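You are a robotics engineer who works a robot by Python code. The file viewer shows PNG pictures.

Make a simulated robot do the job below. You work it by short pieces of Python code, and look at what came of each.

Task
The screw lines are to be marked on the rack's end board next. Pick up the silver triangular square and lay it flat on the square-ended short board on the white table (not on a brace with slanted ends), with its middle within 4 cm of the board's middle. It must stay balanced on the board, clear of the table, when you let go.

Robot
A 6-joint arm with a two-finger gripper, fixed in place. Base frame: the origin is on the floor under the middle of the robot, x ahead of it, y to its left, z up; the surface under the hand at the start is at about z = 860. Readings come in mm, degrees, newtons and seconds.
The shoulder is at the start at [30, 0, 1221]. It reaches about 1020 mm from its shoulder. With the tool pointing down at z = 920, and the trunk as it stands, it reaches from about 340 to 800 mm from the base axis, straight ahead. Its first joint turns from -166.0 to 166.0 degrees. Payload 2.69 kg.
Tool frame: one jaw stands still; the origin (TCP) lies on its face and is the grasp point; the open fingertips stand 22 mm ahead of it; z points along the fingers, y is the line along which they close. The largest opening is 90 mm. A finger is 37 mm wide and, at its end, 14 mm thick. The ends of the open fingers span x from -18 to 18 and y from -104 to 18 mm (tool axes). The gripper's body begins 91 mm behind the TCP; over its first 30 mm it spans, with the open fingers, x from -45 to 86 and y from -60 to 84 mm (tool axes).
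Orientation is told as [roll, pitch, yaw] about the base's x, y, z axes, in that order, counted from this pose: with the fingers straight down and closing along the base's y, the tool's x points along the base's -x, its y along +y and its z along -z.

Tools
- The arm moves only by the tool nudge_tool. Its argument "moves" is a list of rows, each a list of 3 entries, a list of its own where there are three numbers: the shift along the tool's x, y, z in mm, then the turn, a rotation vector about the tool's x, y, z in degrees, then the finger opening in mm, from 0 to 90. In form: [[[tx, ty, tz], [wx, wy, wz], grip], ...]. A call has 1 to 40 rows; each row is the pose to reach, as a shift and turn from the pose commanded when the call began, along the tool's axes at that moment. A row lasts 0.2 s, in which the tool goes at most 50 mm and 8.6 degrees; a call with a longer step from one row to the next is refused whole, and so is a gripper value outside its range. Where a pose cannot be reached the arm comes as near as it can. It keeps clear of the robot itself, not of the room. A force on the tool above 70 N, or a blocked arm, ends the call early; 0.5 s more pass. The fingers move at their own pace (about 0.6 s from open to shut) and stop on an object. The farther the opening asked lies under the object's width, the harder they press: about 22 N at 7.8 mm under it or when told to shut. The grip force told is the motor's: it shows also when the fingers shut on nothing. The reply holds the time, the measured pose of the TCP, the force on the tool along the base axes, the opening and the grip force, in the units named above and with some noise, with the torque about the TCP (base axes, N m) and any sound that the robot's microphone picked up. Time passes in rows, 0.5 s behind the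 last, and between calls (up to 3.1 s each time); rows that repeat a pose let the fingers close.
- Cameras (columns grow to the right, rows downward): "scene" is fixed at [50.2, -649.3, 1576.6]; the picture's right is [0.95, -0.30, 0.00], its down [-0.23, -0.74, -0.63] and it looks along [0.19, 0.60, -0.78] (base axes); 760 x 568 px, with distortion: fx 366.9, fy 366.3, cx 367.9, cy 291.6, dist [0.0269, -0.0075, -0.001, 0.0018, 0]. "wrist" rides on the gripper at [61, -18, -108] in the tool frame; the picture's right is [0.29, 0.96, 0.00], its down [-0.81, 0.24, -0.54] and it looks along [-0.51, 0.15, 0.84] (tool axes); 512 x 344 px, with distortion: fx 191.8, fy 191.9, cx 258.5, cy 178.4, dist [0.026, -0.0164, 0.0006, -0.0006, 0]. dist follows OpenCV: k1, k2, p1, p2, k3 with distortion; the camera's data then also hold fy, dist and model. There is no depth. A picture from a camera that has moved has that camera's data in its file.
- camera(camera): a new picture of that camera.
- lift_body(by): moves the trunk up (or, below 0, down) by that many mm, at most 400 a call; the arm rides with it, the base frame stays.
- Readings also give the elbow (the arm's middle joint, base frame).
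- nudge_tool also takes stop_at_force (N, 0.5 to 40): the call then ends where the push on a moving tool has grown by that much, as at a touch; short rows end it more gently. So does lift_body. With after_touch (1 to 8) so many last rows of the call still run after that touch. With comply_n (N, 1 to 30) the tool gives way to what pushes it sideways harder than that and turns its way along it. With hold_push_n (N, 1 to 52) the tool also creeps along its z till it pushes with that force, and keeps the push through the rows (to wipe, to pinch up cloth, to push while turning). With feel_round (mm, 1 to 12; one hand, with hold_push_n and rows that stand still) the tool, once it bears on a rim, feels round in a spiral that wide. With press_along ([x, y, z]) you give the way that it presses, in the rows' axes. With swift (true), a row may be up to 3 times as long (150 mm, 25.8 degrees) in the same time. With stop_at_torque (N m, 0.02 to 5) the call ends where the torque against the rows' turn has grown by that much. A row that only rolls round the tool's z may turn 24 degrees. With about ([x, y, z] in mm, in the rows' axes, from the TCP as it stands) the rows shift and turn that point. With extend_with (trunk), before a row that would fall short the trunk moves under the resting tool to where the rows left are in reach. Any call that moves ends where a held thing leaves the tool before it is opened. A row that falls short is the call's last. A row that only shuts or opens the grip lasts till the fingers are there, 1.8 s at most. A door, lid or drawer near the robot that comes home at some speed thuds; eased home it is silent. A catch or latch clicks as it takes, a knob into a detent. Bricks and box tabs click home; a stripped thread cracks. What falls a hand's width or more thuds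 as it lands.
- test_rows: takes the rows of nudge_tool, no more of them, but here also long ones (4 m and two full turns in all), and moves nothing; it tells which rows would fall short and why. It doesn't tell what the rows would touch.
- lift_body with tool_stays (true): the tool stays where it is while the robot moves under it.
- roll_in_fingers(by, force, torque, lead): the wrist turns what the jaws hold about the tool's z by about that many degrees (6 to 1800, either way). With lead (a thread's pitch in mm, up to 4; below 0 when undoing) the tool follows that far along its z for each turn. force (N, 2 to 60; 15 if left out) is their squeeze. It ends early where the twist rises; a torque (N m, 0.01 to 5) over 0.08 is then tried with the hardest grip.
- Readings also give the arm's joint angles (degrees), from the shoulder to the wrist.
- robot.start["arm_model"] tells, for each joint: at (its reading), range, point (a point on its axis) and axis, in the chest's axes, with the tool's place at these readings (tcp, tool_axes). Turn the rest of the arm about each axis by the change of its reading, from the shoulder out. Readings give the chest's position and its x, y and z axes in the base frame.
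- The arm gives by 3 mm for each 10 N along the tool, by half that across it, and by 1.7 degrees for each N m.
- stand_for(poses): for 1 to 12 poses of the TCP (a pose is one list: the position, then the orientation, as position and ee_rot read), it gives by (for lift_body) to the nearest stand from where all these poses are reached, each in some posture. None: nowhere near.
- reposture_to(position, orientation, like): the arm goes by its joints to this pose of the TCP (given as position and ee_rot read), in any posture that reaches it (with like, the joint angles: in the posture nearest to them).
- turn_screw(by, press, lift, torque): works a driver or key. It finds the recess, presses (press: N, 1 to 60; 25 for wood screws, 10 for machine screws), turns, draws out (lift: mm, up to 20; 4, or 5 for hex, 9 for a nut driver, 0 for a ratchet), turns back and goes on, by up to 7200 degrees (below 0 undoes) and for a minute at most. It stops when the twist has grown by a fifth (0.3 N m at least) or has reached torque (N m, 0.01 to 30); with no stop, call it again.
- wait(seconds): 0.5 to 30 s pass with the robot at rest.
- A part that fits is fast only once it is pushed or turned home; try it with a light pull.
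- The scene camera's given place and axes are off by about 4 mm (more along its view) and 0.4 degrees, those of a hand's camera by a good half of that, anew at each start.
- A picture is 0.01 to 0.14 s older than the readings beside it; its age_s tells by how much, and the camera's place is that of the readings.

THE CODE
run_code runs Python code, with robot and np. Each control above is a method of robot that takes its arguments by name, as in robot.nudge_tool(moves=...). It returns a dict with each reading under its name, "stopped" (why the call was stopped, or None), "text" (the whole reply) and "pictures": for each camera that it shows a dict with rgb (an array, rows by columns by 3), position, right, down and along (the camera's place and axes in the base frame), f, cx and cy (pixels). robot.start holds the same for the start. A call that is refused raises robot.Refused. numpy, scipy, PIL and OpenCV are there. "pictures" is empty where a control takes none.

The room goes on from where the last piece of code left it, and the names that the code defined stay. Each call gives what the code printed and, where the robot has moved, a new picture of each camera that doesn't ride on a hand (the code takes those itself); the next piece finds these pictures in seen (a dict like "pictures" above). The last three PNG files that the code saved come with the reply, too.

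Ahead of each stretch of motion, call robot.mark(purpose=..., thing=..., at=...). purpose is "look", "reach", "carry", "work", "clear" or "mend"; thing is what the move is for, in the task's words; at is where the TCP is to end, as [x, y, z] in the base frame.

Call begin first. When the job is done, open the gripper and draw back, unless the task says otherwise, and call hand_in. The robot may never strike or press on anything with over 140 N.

Request:
begin()

```text
The code runs in /workdir/runs/start0.
clock: 0.0
position: [447.2, 48.8, 1114.1]
ee_rot: [0.0, 0.1, 0.1]
ft_force: [-0.3, 0.2, 0.1]
moment: [-0.01, 0.02, 0.02]
finger_gap: 90.2
grip_force: 0.0
joint angles: [-6.6, 14.1, 0.0, 123.8, 0.0, 42.0, 6.7]
elbow: [166.2, 16.3, 1606.2]
trunk travel left (down, up): [-290.0, 250.0]
chest position: [3.3, -0.0, 1220.3]
chest axes: [[1.0, -0.0002, -0.0023], [0.0002, 1.0, -0.0002], [0.0023, 0.0002, 1.0]]
at 0 s; pictures: scene
```

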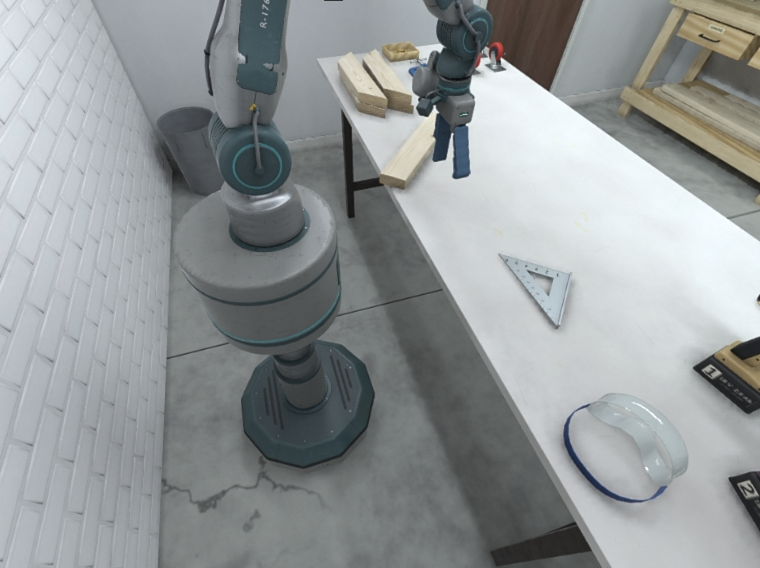

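```python
from PIL import Image
import cv2
print(robot.start.keys())
print(robot.start['arm_model'])
s=robot.camera(camera='scene')['pictures']['scene']
w=robot.camera(camera='wrist')['pictures']['wrist']
print({k:v for k,v in s.items() if k!='rgb'})
print({k:v for k,v in w.items() if k!='rgb'})
def up(rgb,box,k,name):
    im=Image.fromarray(rgb)
    if box: im=im.crop(box)
    im=im.resize((int(im.width*k),int(im.height*k)),Image.BICUBIC); im.save(name)
up(s['rgb'],(310,20,530,210),5,'a.png')
up(s['rgb'],(480,235,600,345),8,'b.png')
up(w['rgb'],None,2.5,'c.png')
s0=s;w0=w
```

```text
dict_keys(['stopped', 'text', 'clock', 'position', 'ee_rot', 'ft_force', 'moment', 'finger_gap', 'grip_force', 'joint angles', 'elbow', 'trunk travel left (down, up)', 'chest position', 'chest axes', 'pictures', 'arm_model'])
{'at': [-6.65, 14.11, 0.0, 123.82, -0.02, 42.0, 6.67], 'range': [[-164.0, 164.0], [-84.0, 118.0], [0.0, 0.0], [2.0, 147.0], [-164.0, 164.0], [-115.0, 115.0], [-172.0, 172.0]], 'point': [[27.6, -0.2, -172.4], [27.2, -0.2, 0.7], [56.4, 3.2, 118.8], [162.6, 15.6, 384.8], [271.7, 28.3, 322.6], [441.5, 48.0, 134.0], [441.8, 48.0, 64.0]], 'axis': [[0.0023, 0.0002, -1.0], [-0.1157, 0.9933, -0.0001], [0.0, 0.0, 0.0], [-0.1157, 0.9933, -0.0001], [0.6672, 0.0777, -0.7408], [-0.116, 0.9933, -0.0003], [0.0035, 0.0001, -1.0]], 'slides': [False, False, False, False, False, False, False], 'tcp': [442.3, 48.1, -104.0], 'tool_axes': [[-1.0, 0.0001, -0.0035], [0.0001, 1.0, 0.0001], [0.0035, 0.0001, -1.0]]}
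{'position': array([  50.2, -649.3, 1576.6]), 'right': array([ 0.9537, -0.3007,  0.    ]), 'down': array([-0.2343, -0.7431, -0.6269]), 'along': array([ 0.1885,  0.5979, -0.7791]), 'f': 366.9, 'cx': 367.9, 'cy': 291.6, 'fy': 366.3, 'dist': array([ 0.0269, -0.0075, -0.001 ,  0.0018,  0.    ]), 'model': 'radial', 'age_s': 0.06}
{'position': array([ 388.2,   30.4, 1221.6]), 'right': array([-2.881e-01,  9.576e-01, -5.000e-04]), 'down': array([0.8087, 0.2436, 0.5355]), 'along': array([ 0.5129,  0.1538, -0.8446]), 'f': 191.8, 'cx': 258.5, 'cy': 178.4, 'fy': 191.9, 'dist': array([ 0.026 , -0.0164,  0.0006, -0.0006,  0.    ]), 'model': 'radial', 'age_s': 0.025}
at 0 s; pictures: a.png, b.png, c.png
```

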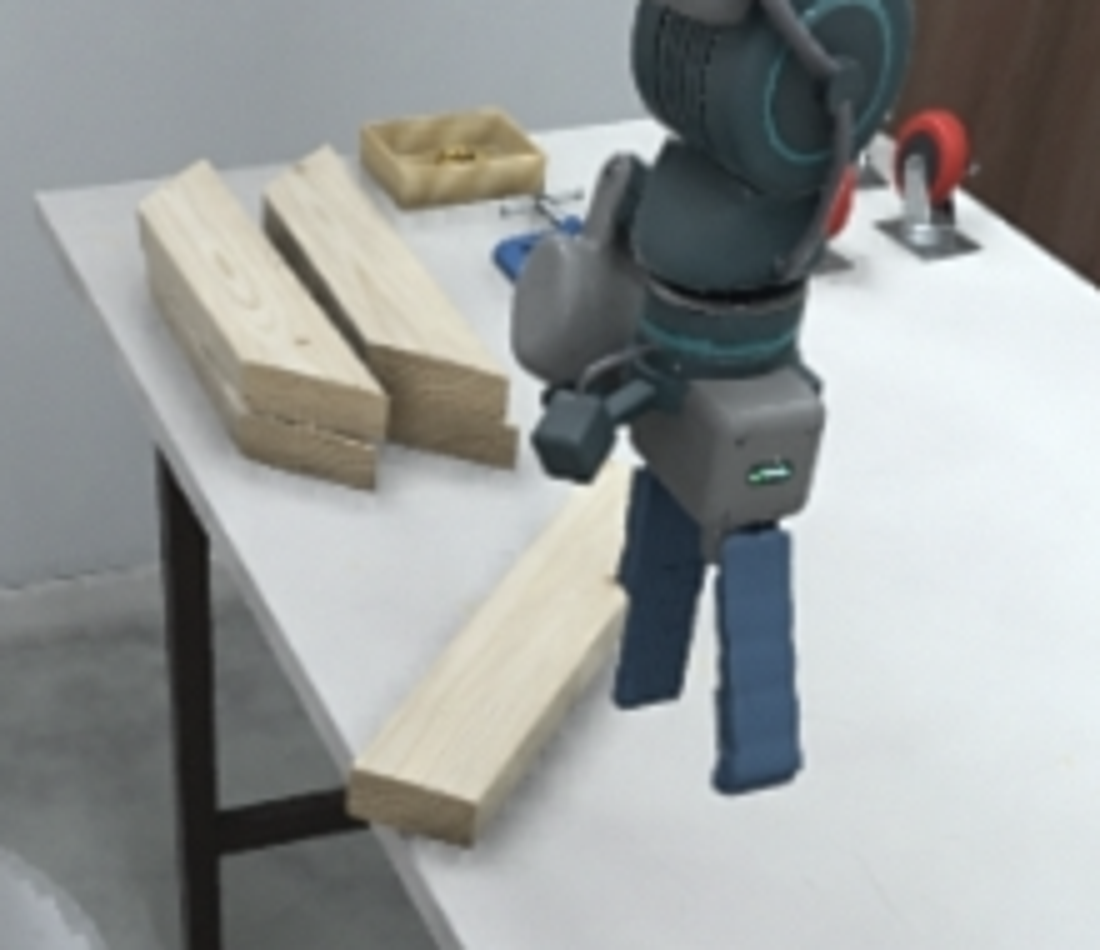

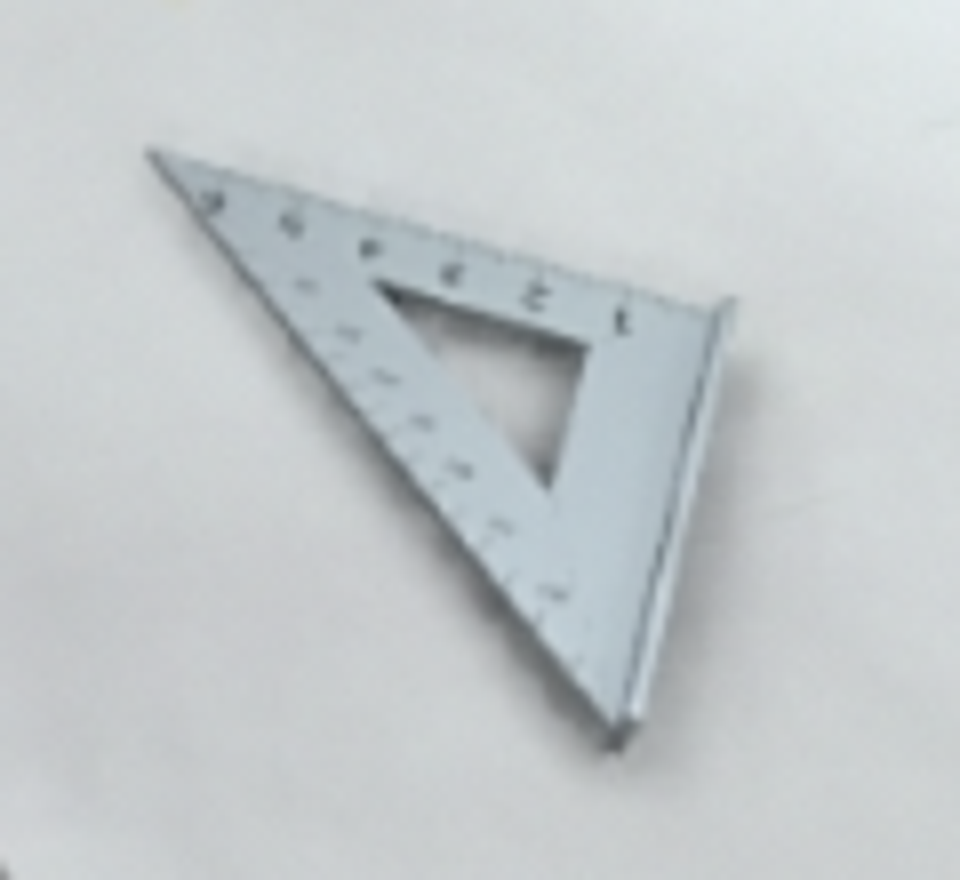

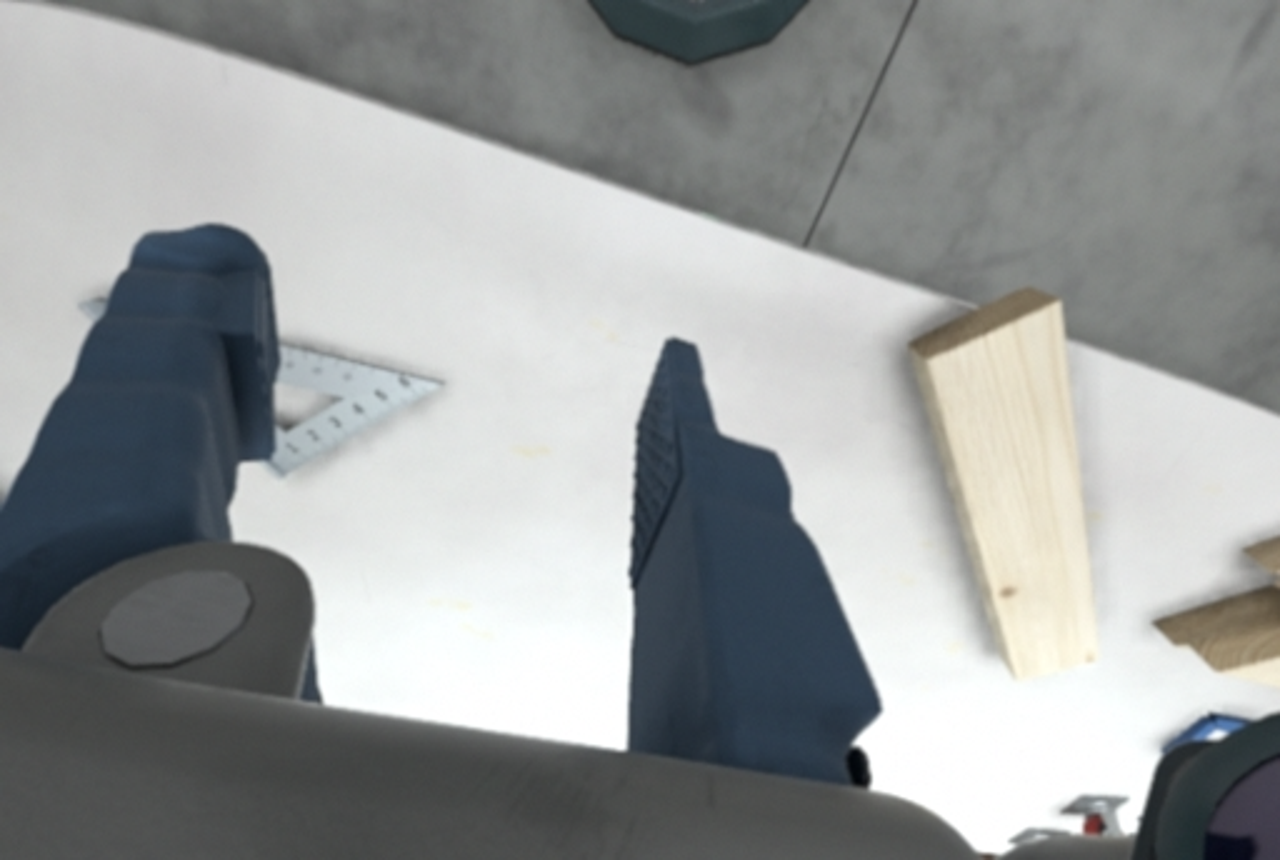

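```python
def K(c): return np.array([[c['f'],0,c['cx']],[0,c['fy'],c['cy']],[0,0,1]])
def ray(c,uv):
    p=cv2.undistortPointsIter(np.array([[uv]],float),K(c),np.array(c['dist']),None,None,(3,100,1e-9))[0,0]
    d=p[0]*c['right']+p[1]*c['down']+c['along']; return d/np.linalg.norm(d)
def onz(c,uv,z):
    d=ray(c,uv); return c['position']+d*(z-c['position'][2])/d[2]
def proj(c,P):
    P=np.atleast_2d(np.array(P,float))-c['position']
    X=np.c_[P@c['right'],P@c['down'],P@c['along']]
    return cv2.projectPoints(X,np.zeros(3),np.zeros(3),K(c),np.array(c['dist']))[0][:,0]
def tri(obs):
    A=np.zeros((3,3));b=np.zeros(3)
    for c,uv in obs:
        d=ray(c,uv);M=np.eye(3)-np.outer(d,d);A+=M;b+=M@c['position']
    P=np.linalg.solve(A,b)
    return P.round(1),[np.round(np.linalg.norm(proj(c,P)[0]-uv),2) for c,uv in obs]
np.set_printoptions(precision=1,suppress=True)
def U(p,o,k): return np.array([o[0]+(p[0]+.5)/k-.5,o[1]+(p[1]+.5)/k-.5])
def avg(cam,n=8):
    ps=[robot.camera(camera=cam)['pictures'][cam] for i in range(n)]
    c=dict(ps[-1]); c['rgb']=np.mean([p['rgb'].astype(float) for p in ps],0).round().astype(np.uint8); return c
s0=avg('scene');w0=avg('wrist')
A=lambda p:U(p,(310,20),5);B=lambda p:U(p,(480,235),8);C=lambda p:U(p,(0,0),2.5)
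print('tip',tri([(s0,B((147,149))),(w0,C((445,383)))]))
print('rt corner top',tri([(s0,B((733,299))),(w0,C((280,477)))]))
print('board near R top',tri([(s0,A((475,803))),(w0,C((925,358)))]))
print('board near R bot',tri([(s0,A((472,845))),(w0,C((908,345)))]))
print('board near L top',tri([(s0,A((353,769))),(w0,C((1061,299)))]))
print('board near L bot',tri([(s0,A((349,813))),(w0,C((1030,287)))]))
for p in [(147,149),(733,299),(637,718),(615,752)]: print(p,onz(s0,B(p),860),onz(s0,B(p),880))
for p in [(925,358),(1061,299),(1097,659),(1018,680)]: print(p,onz(w0,C(p),898))
up(s0['rgb'],(490,245,590,335),11,'b.png')
up(w0['rgb'],(20,100,190,210),7,'c.png')
up(w0['rgb'],(340,100,470,290),6,'a.png')
```

```text
tip (array([597.2, -80.1, 862.3]), [np.float64(0.78), np.float64(0.96)])
rt corner top (array([ 724.8, -207.6,  876.8]), [np.float64(1.41), np.float64(1.49)])
board near R top (array([453.5, 251.3, 907. ]), [np.float64(0.27), np.float64(0.58)])
board near R bot (array([455.9, 256.8, 872.5]), [np.float64(0.07), np.float64(0.14)])
board near L top (array([394.2, 313.3, 904.2]), [np.float64(0.04), np.float64(0.06)])
board near L bot (array([394.1, 317.6, 869. ]), [np.float64(0.04), np.float64(0.11)])
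(147, 149) [601.4 -77.7 860. ] [586.  -93.6 880. ]
(733, 299) [ 745.5 -195.6  860. ] [ 726.1 -208.2  880. ]
(637, 718) [ 617. -326.  860.] [ 601.2 -335.   880. ]
(615, 752) [ 603.9 -334.2  860. ] [ 588.4 -343.   880. ]
(925, 358) [456.1 257.1 898. ]
(1061, 299) [394.3 318.9 898. ]
(1097, 659) [705.6 641.1 898. ]
(1018, 680) [763.3 584.  898. ]
at 0 s; pictures: b.png, c.png, a.png
```

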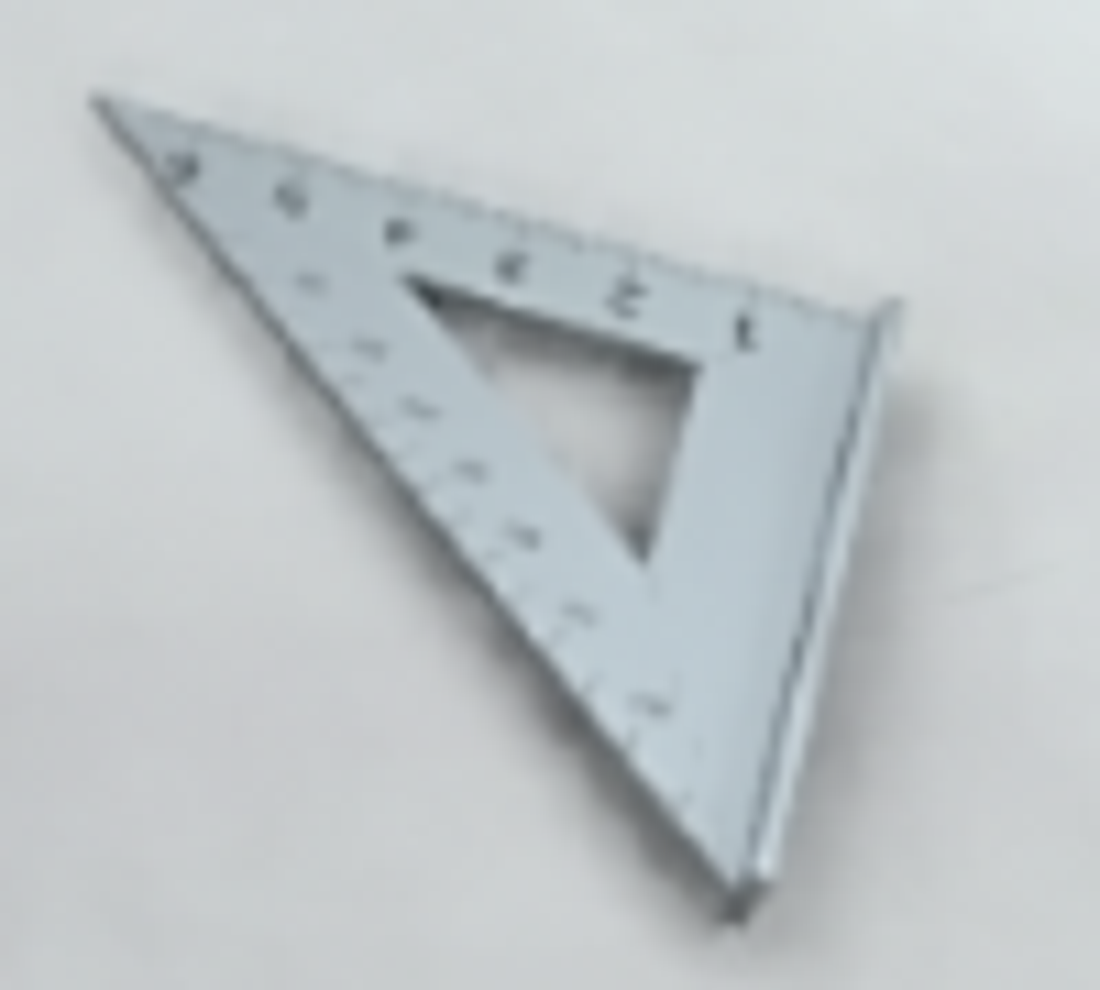

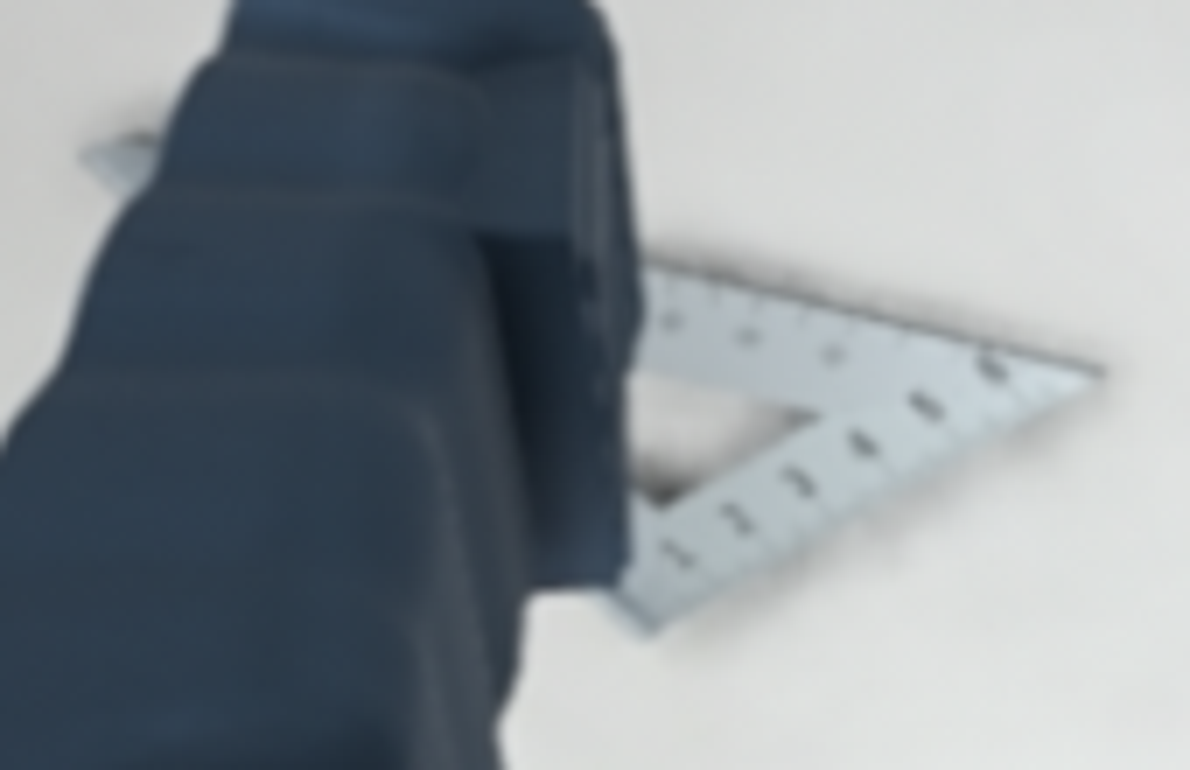

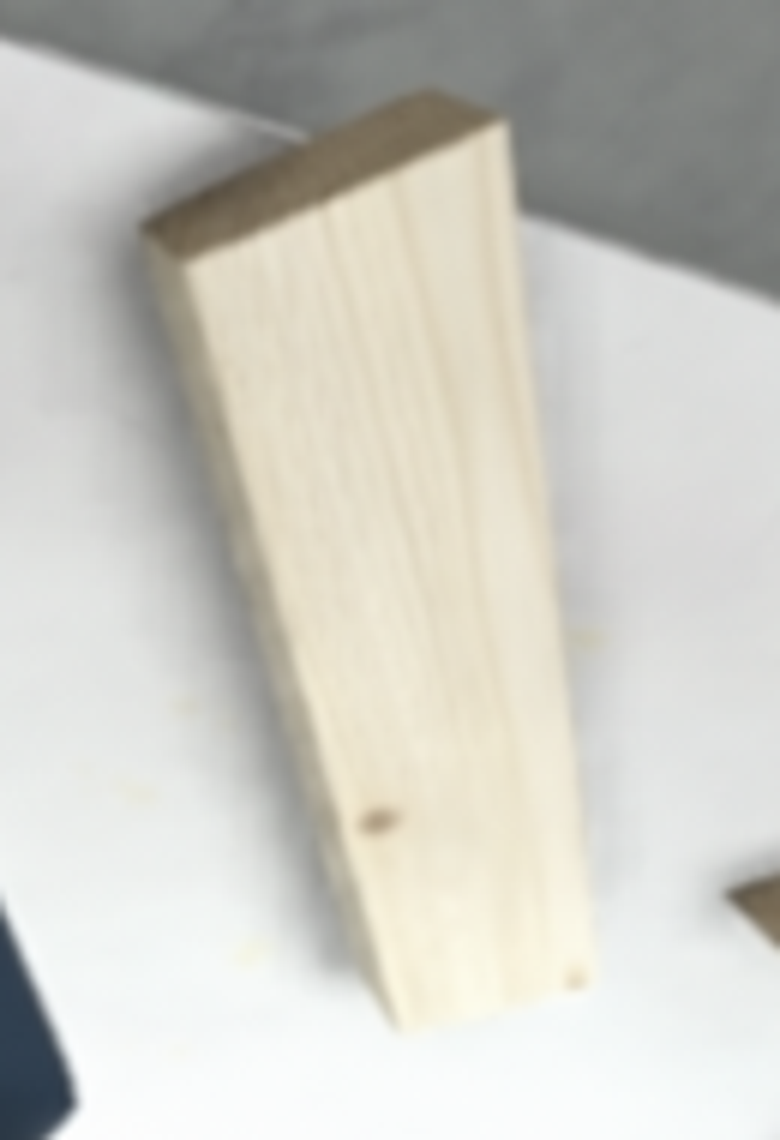

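```python
from scipy.spatial.transform import Rotation as Ro
from PIL import ImageDraw
R0=np.diag([-1.,1,-1])
def Rof(rpy): return Ro.from_euler('xyz',rpy,degrees=True).as_matrix()@R0
p_st=np.array(robot.start['position']);R_st=Rof(robot.start['ee_rot'])
def overlay(c,box,k,lines,name):
    im=Image.fromarray(c['rgb']).crop(box); im=im.resize((int(im.width*k),int(im.height*k)),Image.BICUBIC)
    d=ImageDraw.Draw(im)
    for L,col in lines:
        q=(proj(c,L)-np.array(box[:2])+.5)*k-.5
        if len(q)>1: d.line([tuple(x) for x in q],fill=col,width=1)
        for x in q: d.ellipse([x[0]-2,x[1]-2,x[0]+2,x[1]+2],outline=col)
    im.save(name)
T=lambda L:[p_st+R_st@np.array(x,float) for x in L]
lines=[(T([(18,0,-20),(18,0,0),(18,0,22),(-18,0,22),(-18,0,0),(-18,0,-20)]),'red'),(T([(18,-90,0),(18,-90,22),(-18,-90,22),(-18,-90,0)]),'yellow'),(T([(18,-104,0),(-18,-104,0)]),'lime')]
overlay(w0,(0,60,370,320),3.5,lines,'a.png')
overlay(s0,(405,80,495,195),9,lines,'b.png')
```

```text
at 0 s; pictures: a.png, b.png
```

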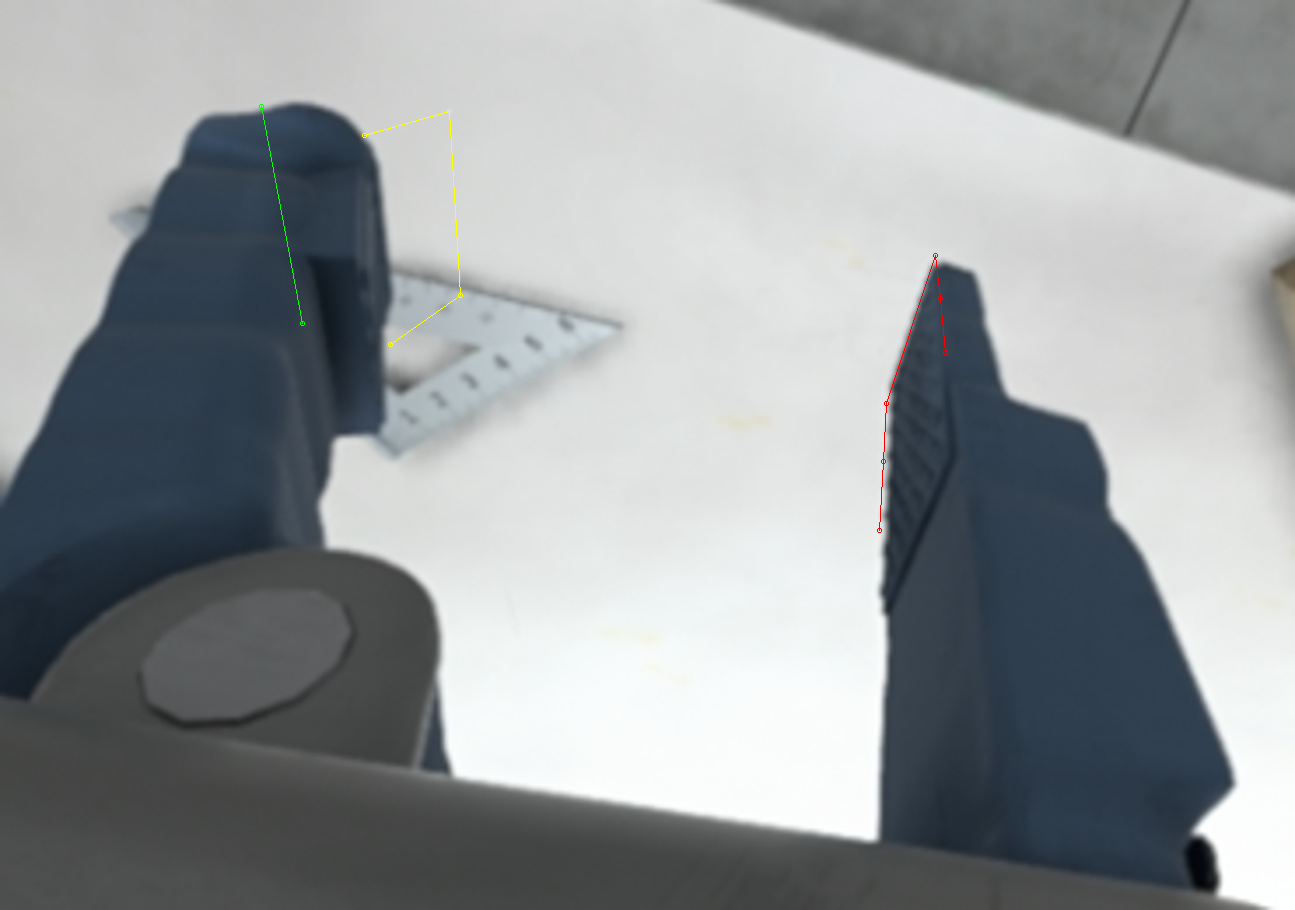

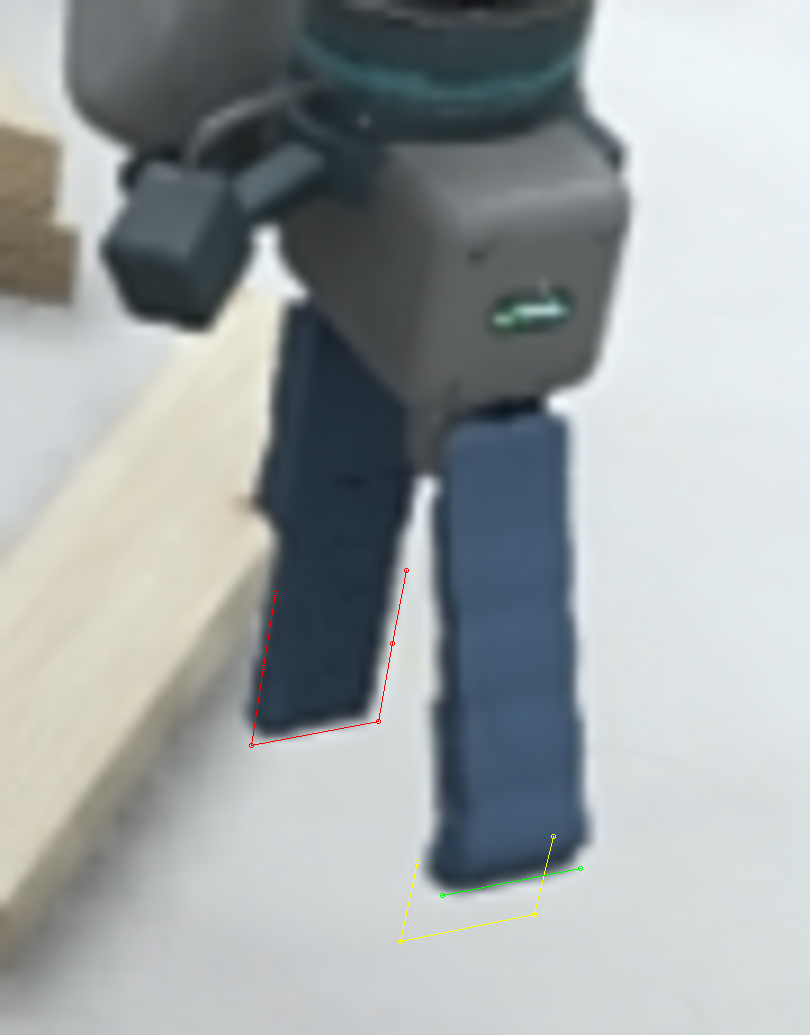

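```python
def ontoolx(c,uv,p,R,x):
    o=R.T@(c['position']-p);d=R.T@ray(c,uv); return o+d*(x-o[0])/d[0]
D=lambda p:U(p,(0,60),3.5)
for x in (20,23,26): print('pivot',ontoolx(w0,D((248,657)),p_st,R_st,x))
for p in [(300,104),(345,118),(358,172),(372,258),(378,430),(333,435),(305,258),(215,115),(180,170),(945,262),(975,272),(1003,395),(1085,422),(955,450)]:
    print(p,ontoolx(w0,D(p),p_st,R_st,18),ontoolx(w0,D(p),p_st,R_st,-18))
g=(255*(w0['rgb']/255.)**0.5).astype(np.uint8)
g=np.clip((w0['rgb'].astype(float)-10)*2.6,0,255).astype(np.uint8)
up(g,(20,80,140,240),7,'a.png')
E=lambda p:U(p,(490,245),11);F=lambda p:U(p,(20,100),7)
print('tip',tri([(s0,E((90,93))),(w0,F((1108,373)))]))
print('hole tip',tri([(s0,E((398,272))),(w0,F((825,415)))]))
print('hole rt',tri([(s0,E((703,366))),(w0,F((660,512)))]))
print('fence far top',tri([(s0,E((897,298))),(w0,F((648,638)))]))
print('fence near top',tri([(s0,E((775,880))),(w0,F((80,155)))]))
print('fence near bot',tri([(s0,E((738,925))),(w0,F((135,133)))]))
for p in [(398,272),(703,366),(646,570)]: print(onz(s0,E(p),871))
```

```text
pivot [ 20.  -43.4 -83.7]
pivot [ 23.  -41.4 -85.5]
pivot [ 26.  -39.5 -87.3]
(300, 104) [  18.  -102.5    5.3] [ -18.  -176.   103.7]
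(345, 118) [ 18.  -95.8   4.7] [ -18.  -163.4  102.6]
(358, 172) [ 18.  -82.3 -13.6] [ -18.  -138.2   68.2]
(372, 258) [ 18.  -67.4 -35.1] [ -18.  -110.2   28. ]
(378, 430) [ 18.  -50.4 -61.9] [-18.  -78.4 -22.2]
(333, 435) [ 18.  -52.6 -63.6] [-18.  -82.6 -25.3]
(305, 258) [ 18.  -71.7 -38.6] [ -18.  -118.3   21.4]
(215, 115) [  18.  -104.2   -7.8] [ -18.  -179.3   79.3]
(180, 170) [ 18.  -93.5 -26.3] [ -18.  -159.2   44.4]
(945, 262) [18.   1.9 19.8] [-18.   19.5 130.8]
(975, 272) [18.  8. 19.] [-18.   31.  129.4]
(1003, 395) [ 18.    7.8 -28.3] [-18.   30.6  40.8]
(1085, 422) [ 18.   19.6 -29.9] [-18.   52.8  37.9]
(955, 450) [ 18.   -0.2 -44.5] [-18.   15.6  10.4]
tip (array([596.7, -79.6, 862.8]), [np.float64(0.77), np.float64(0.95)])
hole tip (array([ 632.7, -156.6,  865.7]), [np.float64(0.82), np.float64(0.95)])
hole rt (array([ 680.9, -204.6,  867.3]), [np.float64(0.93), np.float64(1.02)])
fence far top (array([ 725.1, -206.7,  876.8]), [np.float64(1.42), np.float64(1.5)])
fence near top (array([ 603.5, -334.2,  874.9]), [np.float64(1.15), np.float64(1.31)])
fence near bot (array([ 602.3, -334.3,  858.9]), [np.float64(1.05), np.float64(1.18)])
[ 630.8 -159.7  871. ]
[ 680.5 -206.1  871. ]
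[ 633.  -253.6  871. ]
at 0 s; pictures: a.png
```

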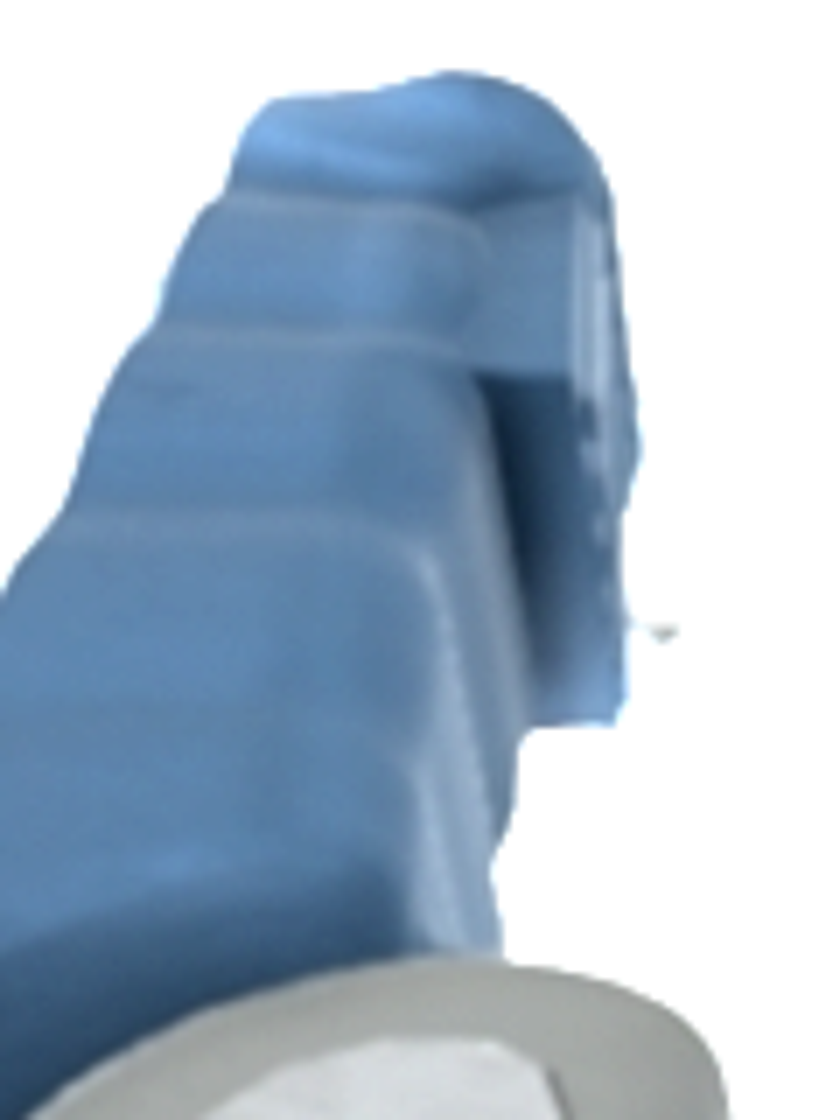

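```python
last=robot.start
def pose(): return np.array(last['position'],float),Rof(last['ee_rot'])
def ease(t): return 0.5-0.5*np.cos(np.pi*t)
def mkrows(Ps,Rs,Gs):
    p,R=pose()
    return [[(R.T@(P-p)).tolist(),Ro.from_matrix(R.T@Rk).as_rotvec(degrees=True).tolist(),float(g)] for P,Rk,g in zip(Ps,Rs,Gs)]
def bez(ctrl,t):
    c=[np.array(x,float) for x in ctrl]
    while len(c)>1: c=[a*(1-t)+b*t for a,b in zip(c[:-1],c[1:])]
    return c[0]
def path(ctrl,R1,g0,g1,n):
    p,R=pose(); rv=Ro.from_matrix(R.T@R1).as_rotvec()
    ts=[ease((i+1)/n) for i in range(n)]
    return mkrows([bez([p]+list(ctrl),t) for t in ts],[R@Ro.from_rotvec(rv*t).as_matrix() for t in ts],[g0+(g1-g0)*t for t in ts])
def go(rows,**k):
    global last
    last=robot.nudge_tool(moves=rows,**k); print(last['text']); return last
tgt=[660.5,-220,945]
rows=path([[650,-207,1060],tgt],Rof([0,0,45.5]),90,50,16)
print(robot.test_rows(moves=rows)['text'])
print(robot.stand_for(poses=[[660,-220,884,0,0,45.5],[610,420,990,0,0,45.5],[610,420,915,0,0,45.5]])['text'])
print(np.linalg.norm(np.diff([r[0] for r in rows],axis=0),axis=1))
robot.mark(purpose='reach',thing='silver triangular square',at=tgt)
go(rows)
w1=avg('wrist');s1=avg('scene');p1,R1=pose()
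up(w1['rgb'],None,2.5,'a.png')
up(s1['rgb'],(360,85,490,200),8,'b.png')
```

```text
every row is in reach
by: 0.0
[18.4 28.9 36.9 42.  43.9 43.  39.7 35.  29.5 24.2 19.3 14.9 10.8  6.6
  2.2]
clock: 4.2
position: [658.2, -220.8, 945.3]
ee_rot: [0.0, -0.4, 45.5]
ft_force: [-1.1, -0.7, 0.0]
moment: [-0.03, -0.01, -0.02]
finger_gap: 50.1
grip_force: 0.1
joint angles: [19.4, 56.3, 0.0, 76.6, 0.4, 46.6, -65.2]
elbow: [370.2, -120.1, 1414.9]
joints allow a turn about the tool's z of: [230.0, -100.0]
trunk travel left (down, up): [-290.0, 250.0]
chest position: [4.6, -0.5, 1221.1]
chest axes: [[1.0, 0.0, -0.0038], [0.0, 1.0, 0.0012], [0.0038, -0.0012, 1.0]]
at 4 s; pictures: scene, a.png, b.png
```

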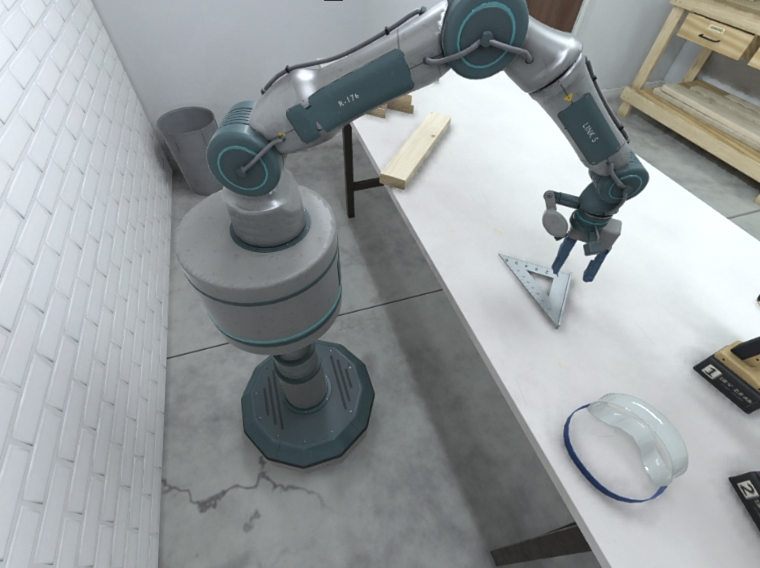

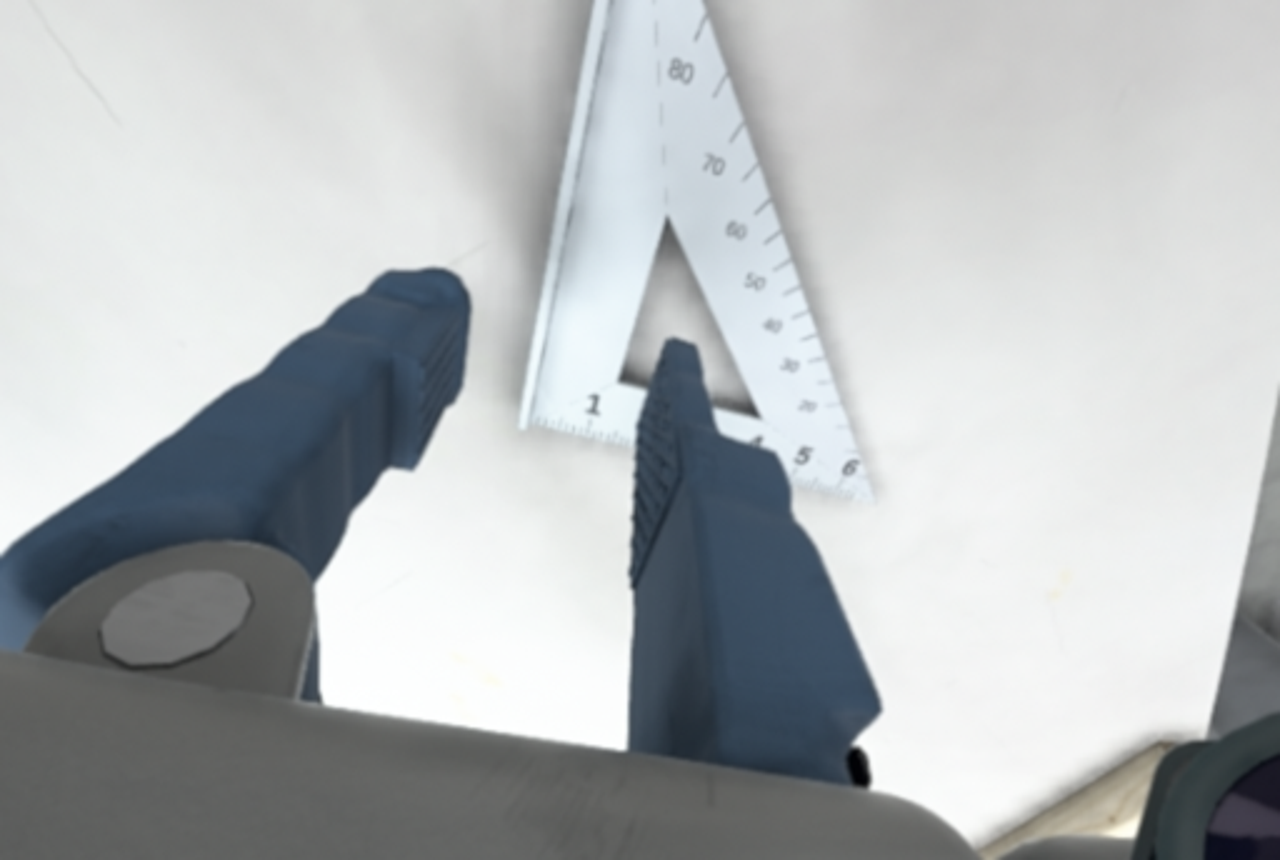

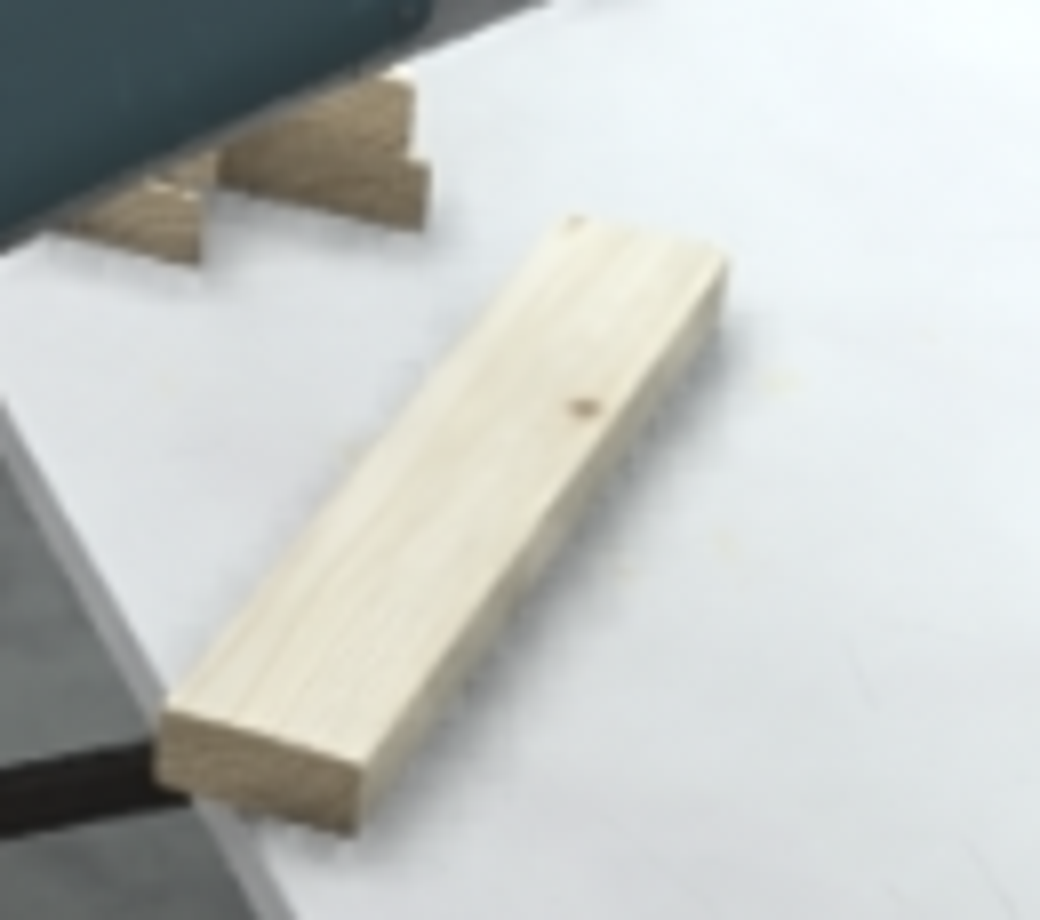

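```python
up(w1['rgb'],(195,60,365,210),7,'a.png')
G=lambda p:U(p,(360,85),8)
obs={'tip':[(s0,E((90,93))),(w0,F((1108,373))),(w1,C((877,505)))],
'holetip':[(s0,E((398,272))),(w0,F((825,415))),(w1,C((763,418)))],
'holert':[(s0,E((703,366))),(w0,F((660,512))),(w1,C((618,381)))],
'holenear':[(s0,E((646,570))),(w1,C((667,213)))],
'fencefar':[(s0,E((901,299))),(w0,F((648,638))),(w1,C((518,430)))]}
for k,o in obs.items(): print(k,tri(o),tri([o[0],o[-1]]),tri(o[-2:]))
H=lambda p:U(p,(340,100),6)
bobs={'nR':[(s0,G((364,767))),(w0,H((187,266)))],'nL':[(s0,G((160,712))),(w0,H((508,118)))],'fL':[(s0,G((568,210))),(w0,H((594,985)))],'fR':[(s0,G((730,254))),(w0,H((402,1035)))],'knot':[(s0,G((583,407))),(w0,H((378,821)))],'nRb':[(s0,G((358,838))),(w0,H((140,230)))],'nLb':[(s0,G((155,781))),(w0,H((432,88)))]}
for k,o in bobs.items(): print(k,tri(o),onz(*o[0],898),onz(*o[1],898))
for p in [(430,268),(455,275),(462,300),(422,362),(385,272)]: print(ontoolx(w1,C(p),p1,R1,18))
```

```text
tip (array([598.6, -79.7, 860. ]), [np.float64(0.96), np.float64(1.11), np.float64(1.3)]) (array([599.8, -79.3, 860.3]), [np.float64(0.62), np.float64(1.4)]) (array([598.4, -80.1, 857.8]), [np.float64(0.54), np.float64(0.87)])
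holetip (array([ 633.4, -157.5,  864.2]), [np.float64(1.06), np.float64(0.83), np.float64(1.58)]) (array([ 633.1, -159.5,  867.5]), [np.float64(0.69), np.float64(1.67)]) (array([ 633.2, -158. ,  861.5]), [np.float64(0.03), np.float64(0.06)])
holert (array([ 681.3, -205.3,  866.6]), [np.float64(1.01), np.float64(0.98), np.float64(1.12)]) (array([ 679.3, -207.9,  872.4]), [np.float64(0.33), np.float64(0.84)]) (array([ 681.5, -205.7,  863.8]), [np.float64(0.22), np.float64(0.46)])
holenear (array([ 633.8, -254. ,  870.4]), [np.float64(0.34), np.float64(0.97)]) (array([ 633.8, -254. ,  870.4]), [np.float64(0.34), np.float64(0.97)]) (array([ 633.8, -254. ,  870.4]), [np.float64(0.34), np.float64(0.97)])
fencefar (array([ 727.4, -208.1,  875.2]), [np.float64(1.47), np.float64(1.74), np.float64(1.77)]) (array([ 721.2, -213.1,  886.7]), [np.float64(0.49), np.float64(1.2)]) (array([ 728.5, -209.1,  871.2]), [np.float64(0.8), np.float64(1.68)])
nR (array([456.5, 256.7, 902.4]), [np.float64(0.08), np.float64(0.13)]) [459.2 262.5 898. ] [457.3 260.  898. ]
nL (array([393.8, 316.8, 901.1]), [np.float64(0.14), np.float64(0.38)]) [395.2 321.9 898. ] [394.1 319.1 898. ]
fL (array([ 573.7,  382.2, 1038.7]), [np.float64(1.33), np.float64(2.54)]) [717.1 658.9 898. ] [707.2 642.9 898. ]
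fR (array([770.1, 591.1, 897. ]), [np.float64(0.78), np.float64(1.15)]) [772.4 594.4 898. ] [765.1 584.4 898. ]
knot (array([614.3, 421.5, 936.7]), [np.float64(0.34), np.float64(0.53)]) [649.8 486.6 898. ] [643.5 474.5 898. ]
nRb (array([457.8, 259.8, 867.5]), [np.float64(0.16), np.float64(0.29)]) [440.6 220.5 898. ] [451.5 240.3 898. ]
nLb (array([393.4, 318.3, 868.3]), [np.float64(0.24), np.float64(0.6)]) [378.6 278.6 898. ] [393.4 293.3 898. ]
[ 18.  -63.4  18.6]
[ 18.  -57.4  18.9]
[ 18.  -50.7   3.3]
[ 18.  -46.6 -30.4]
[ 18.  -69.    6.8]
at 4 s; pictures: a.png
```

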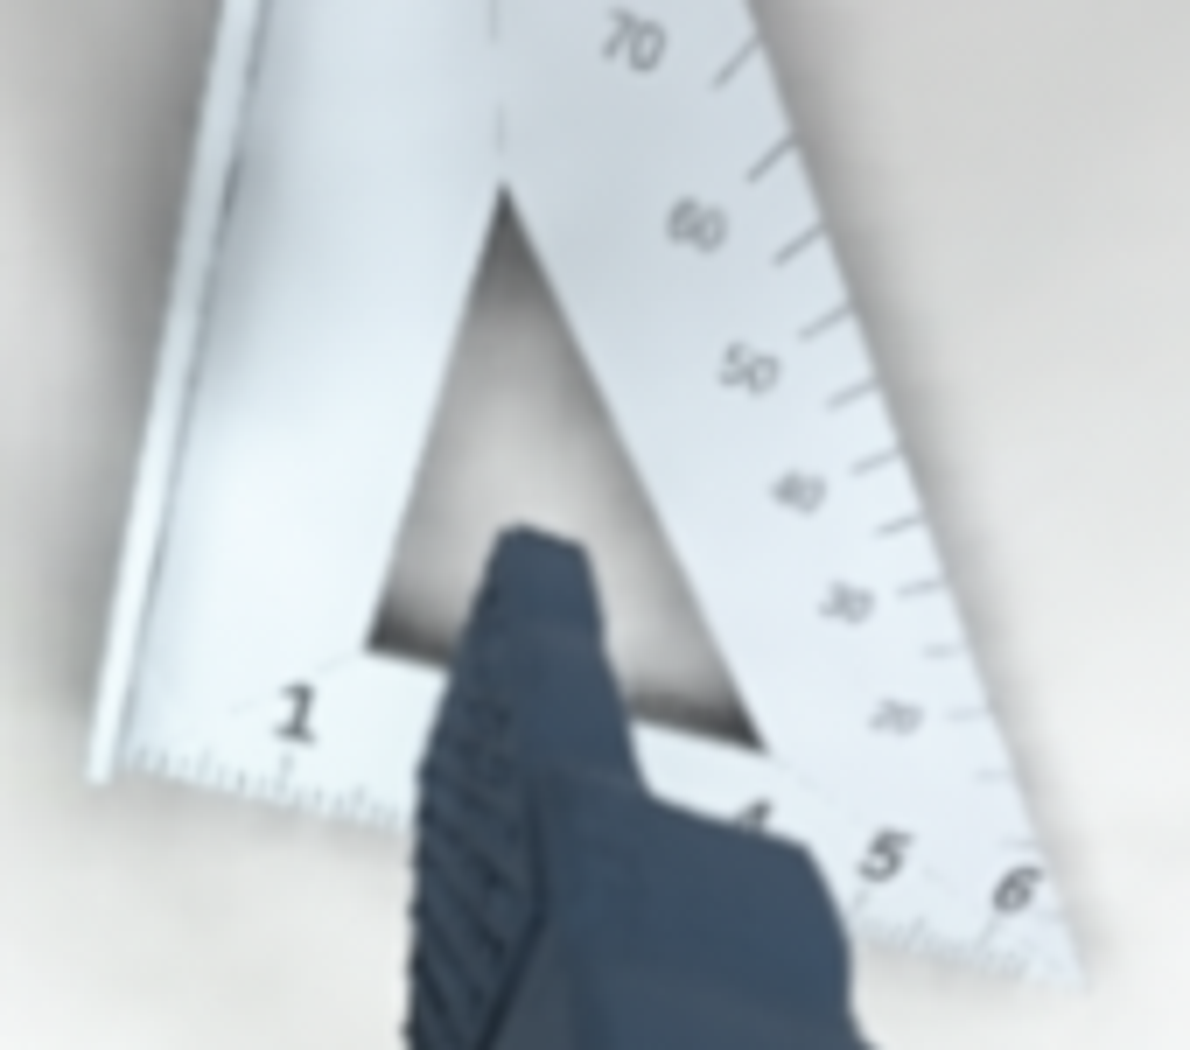

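```python
I=lambda p:U(p,(195,60),7)
for z in (864,868,872):
    a=onz(w1,I((364,651)),z);b=onz(w1,I((503,178)),z);c=onz(w1,I((770,753)),z-3)
    f1=onz(w1,I((86,783)),z+9);f2=onz(w1,C((592,2)),z+9);f1i=onz(w1,I((110,786)),z+9)
    u=(a-b)/np.linalg.norm(a-b);n=np.array([-u[1],u[0],0])
    print(z,a,b,c,'len',np.linalg.norm(a-b).round(1),np.linalg.norm(a-c).round(1),'ang',np.degrees(np.arctan2(u[1],u[0])).round(1),np.degrees(np.arctan2(*(f1-f2)[[1,0]])).round(1),np.degrees(np.arctan2(*(c-a)[[1,0]])).round(1),'w',((a-f1)@n).round(1),((a-f2)@n).round(1),((a-f1i)@n).round(1),'along',((f1-a)@u).round(1))
    print('  grasp',a-26*u+3*n, 'tip',onz(w1,I((1095,1000)),z-6))
```

```text
864 [ 682.5 -205.2  864. ] [ 634.4 -253.9  864. ] [ 633.8 -157.5  861. ] len 68.4 68.3 ang 45.3 45.7 135.6 w 36.0 36.9 32.4 along 30.1
  grasp [ 662.1 -221.6  864. ] tip [599.  -77.9 858. ]
868 [ 681.4 -206.7  868. ] [ 634.3 -254.4  868. ] [ 633.7 -160.   865. ] len 67.0 66.9 ang 45.3 45.7 135.6 w 35.3 36.1 31.7 along 29.3
  grasp [ 661.  -223.1  868. ] tip [599.7 -82.  862. ]
872 [ 680.3 -208.3  872. ] [ 634.2 -254.9  872. ] [ 633.6 -162.5  869. ] len 65.5 65.5 ang 45.3 45.7 135.5 w 34.5 35.3 31.0 along 28.5
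  grasp [ 659.9 -224.6  872. ] tip [600.3 -86.1 866. ]
at 4 s; pictures: none, as the robot has not moved
```

```python
Rg=Rof([0,0,45.5])
robot.mark(purpose='reach',thing='silver triangular square',at=[661.2,-222.6,884])
go(path([[661.2,-222.6,896]],Rg,50,50,6))
w2=avg('wrist');s2=avg('scene');p2,R2=pose()
up(w2['rgb'],(150,20,400,200),5,'a.png')
up(s2['rgb'],(490,235,610,335),9,'b.png')
```

```text
clock: 5.9
position: [661.0, -223.6, 898.2]
ee_rot: [0.1, 0.0, 45.6]
ft_force: [0.5, -0.2, -0.2]
moment: [0.0, -0.02, 0.0]
finger_gap: 50.1
grip_force: 0.2
joint angles: [19.4, 61.5, 0.0, 74.1, -0.2, 44.2, -64.8]
elbow: [381.6, -124.6, 1378.0]
joints allow a turn about the tool's z of: [230.0, -100.0]
trunk travel left (down, up): [-290.0, 250.0]
chest position: [4.8, -0.6, 1221.1]
chest axes: [[1.0, 0.0, -0.004], [0.0, 1.0, 0.0013], [0.004, -0.0013, 1.0]]
at 6 s; pictures: scene, a.png, b.png
```

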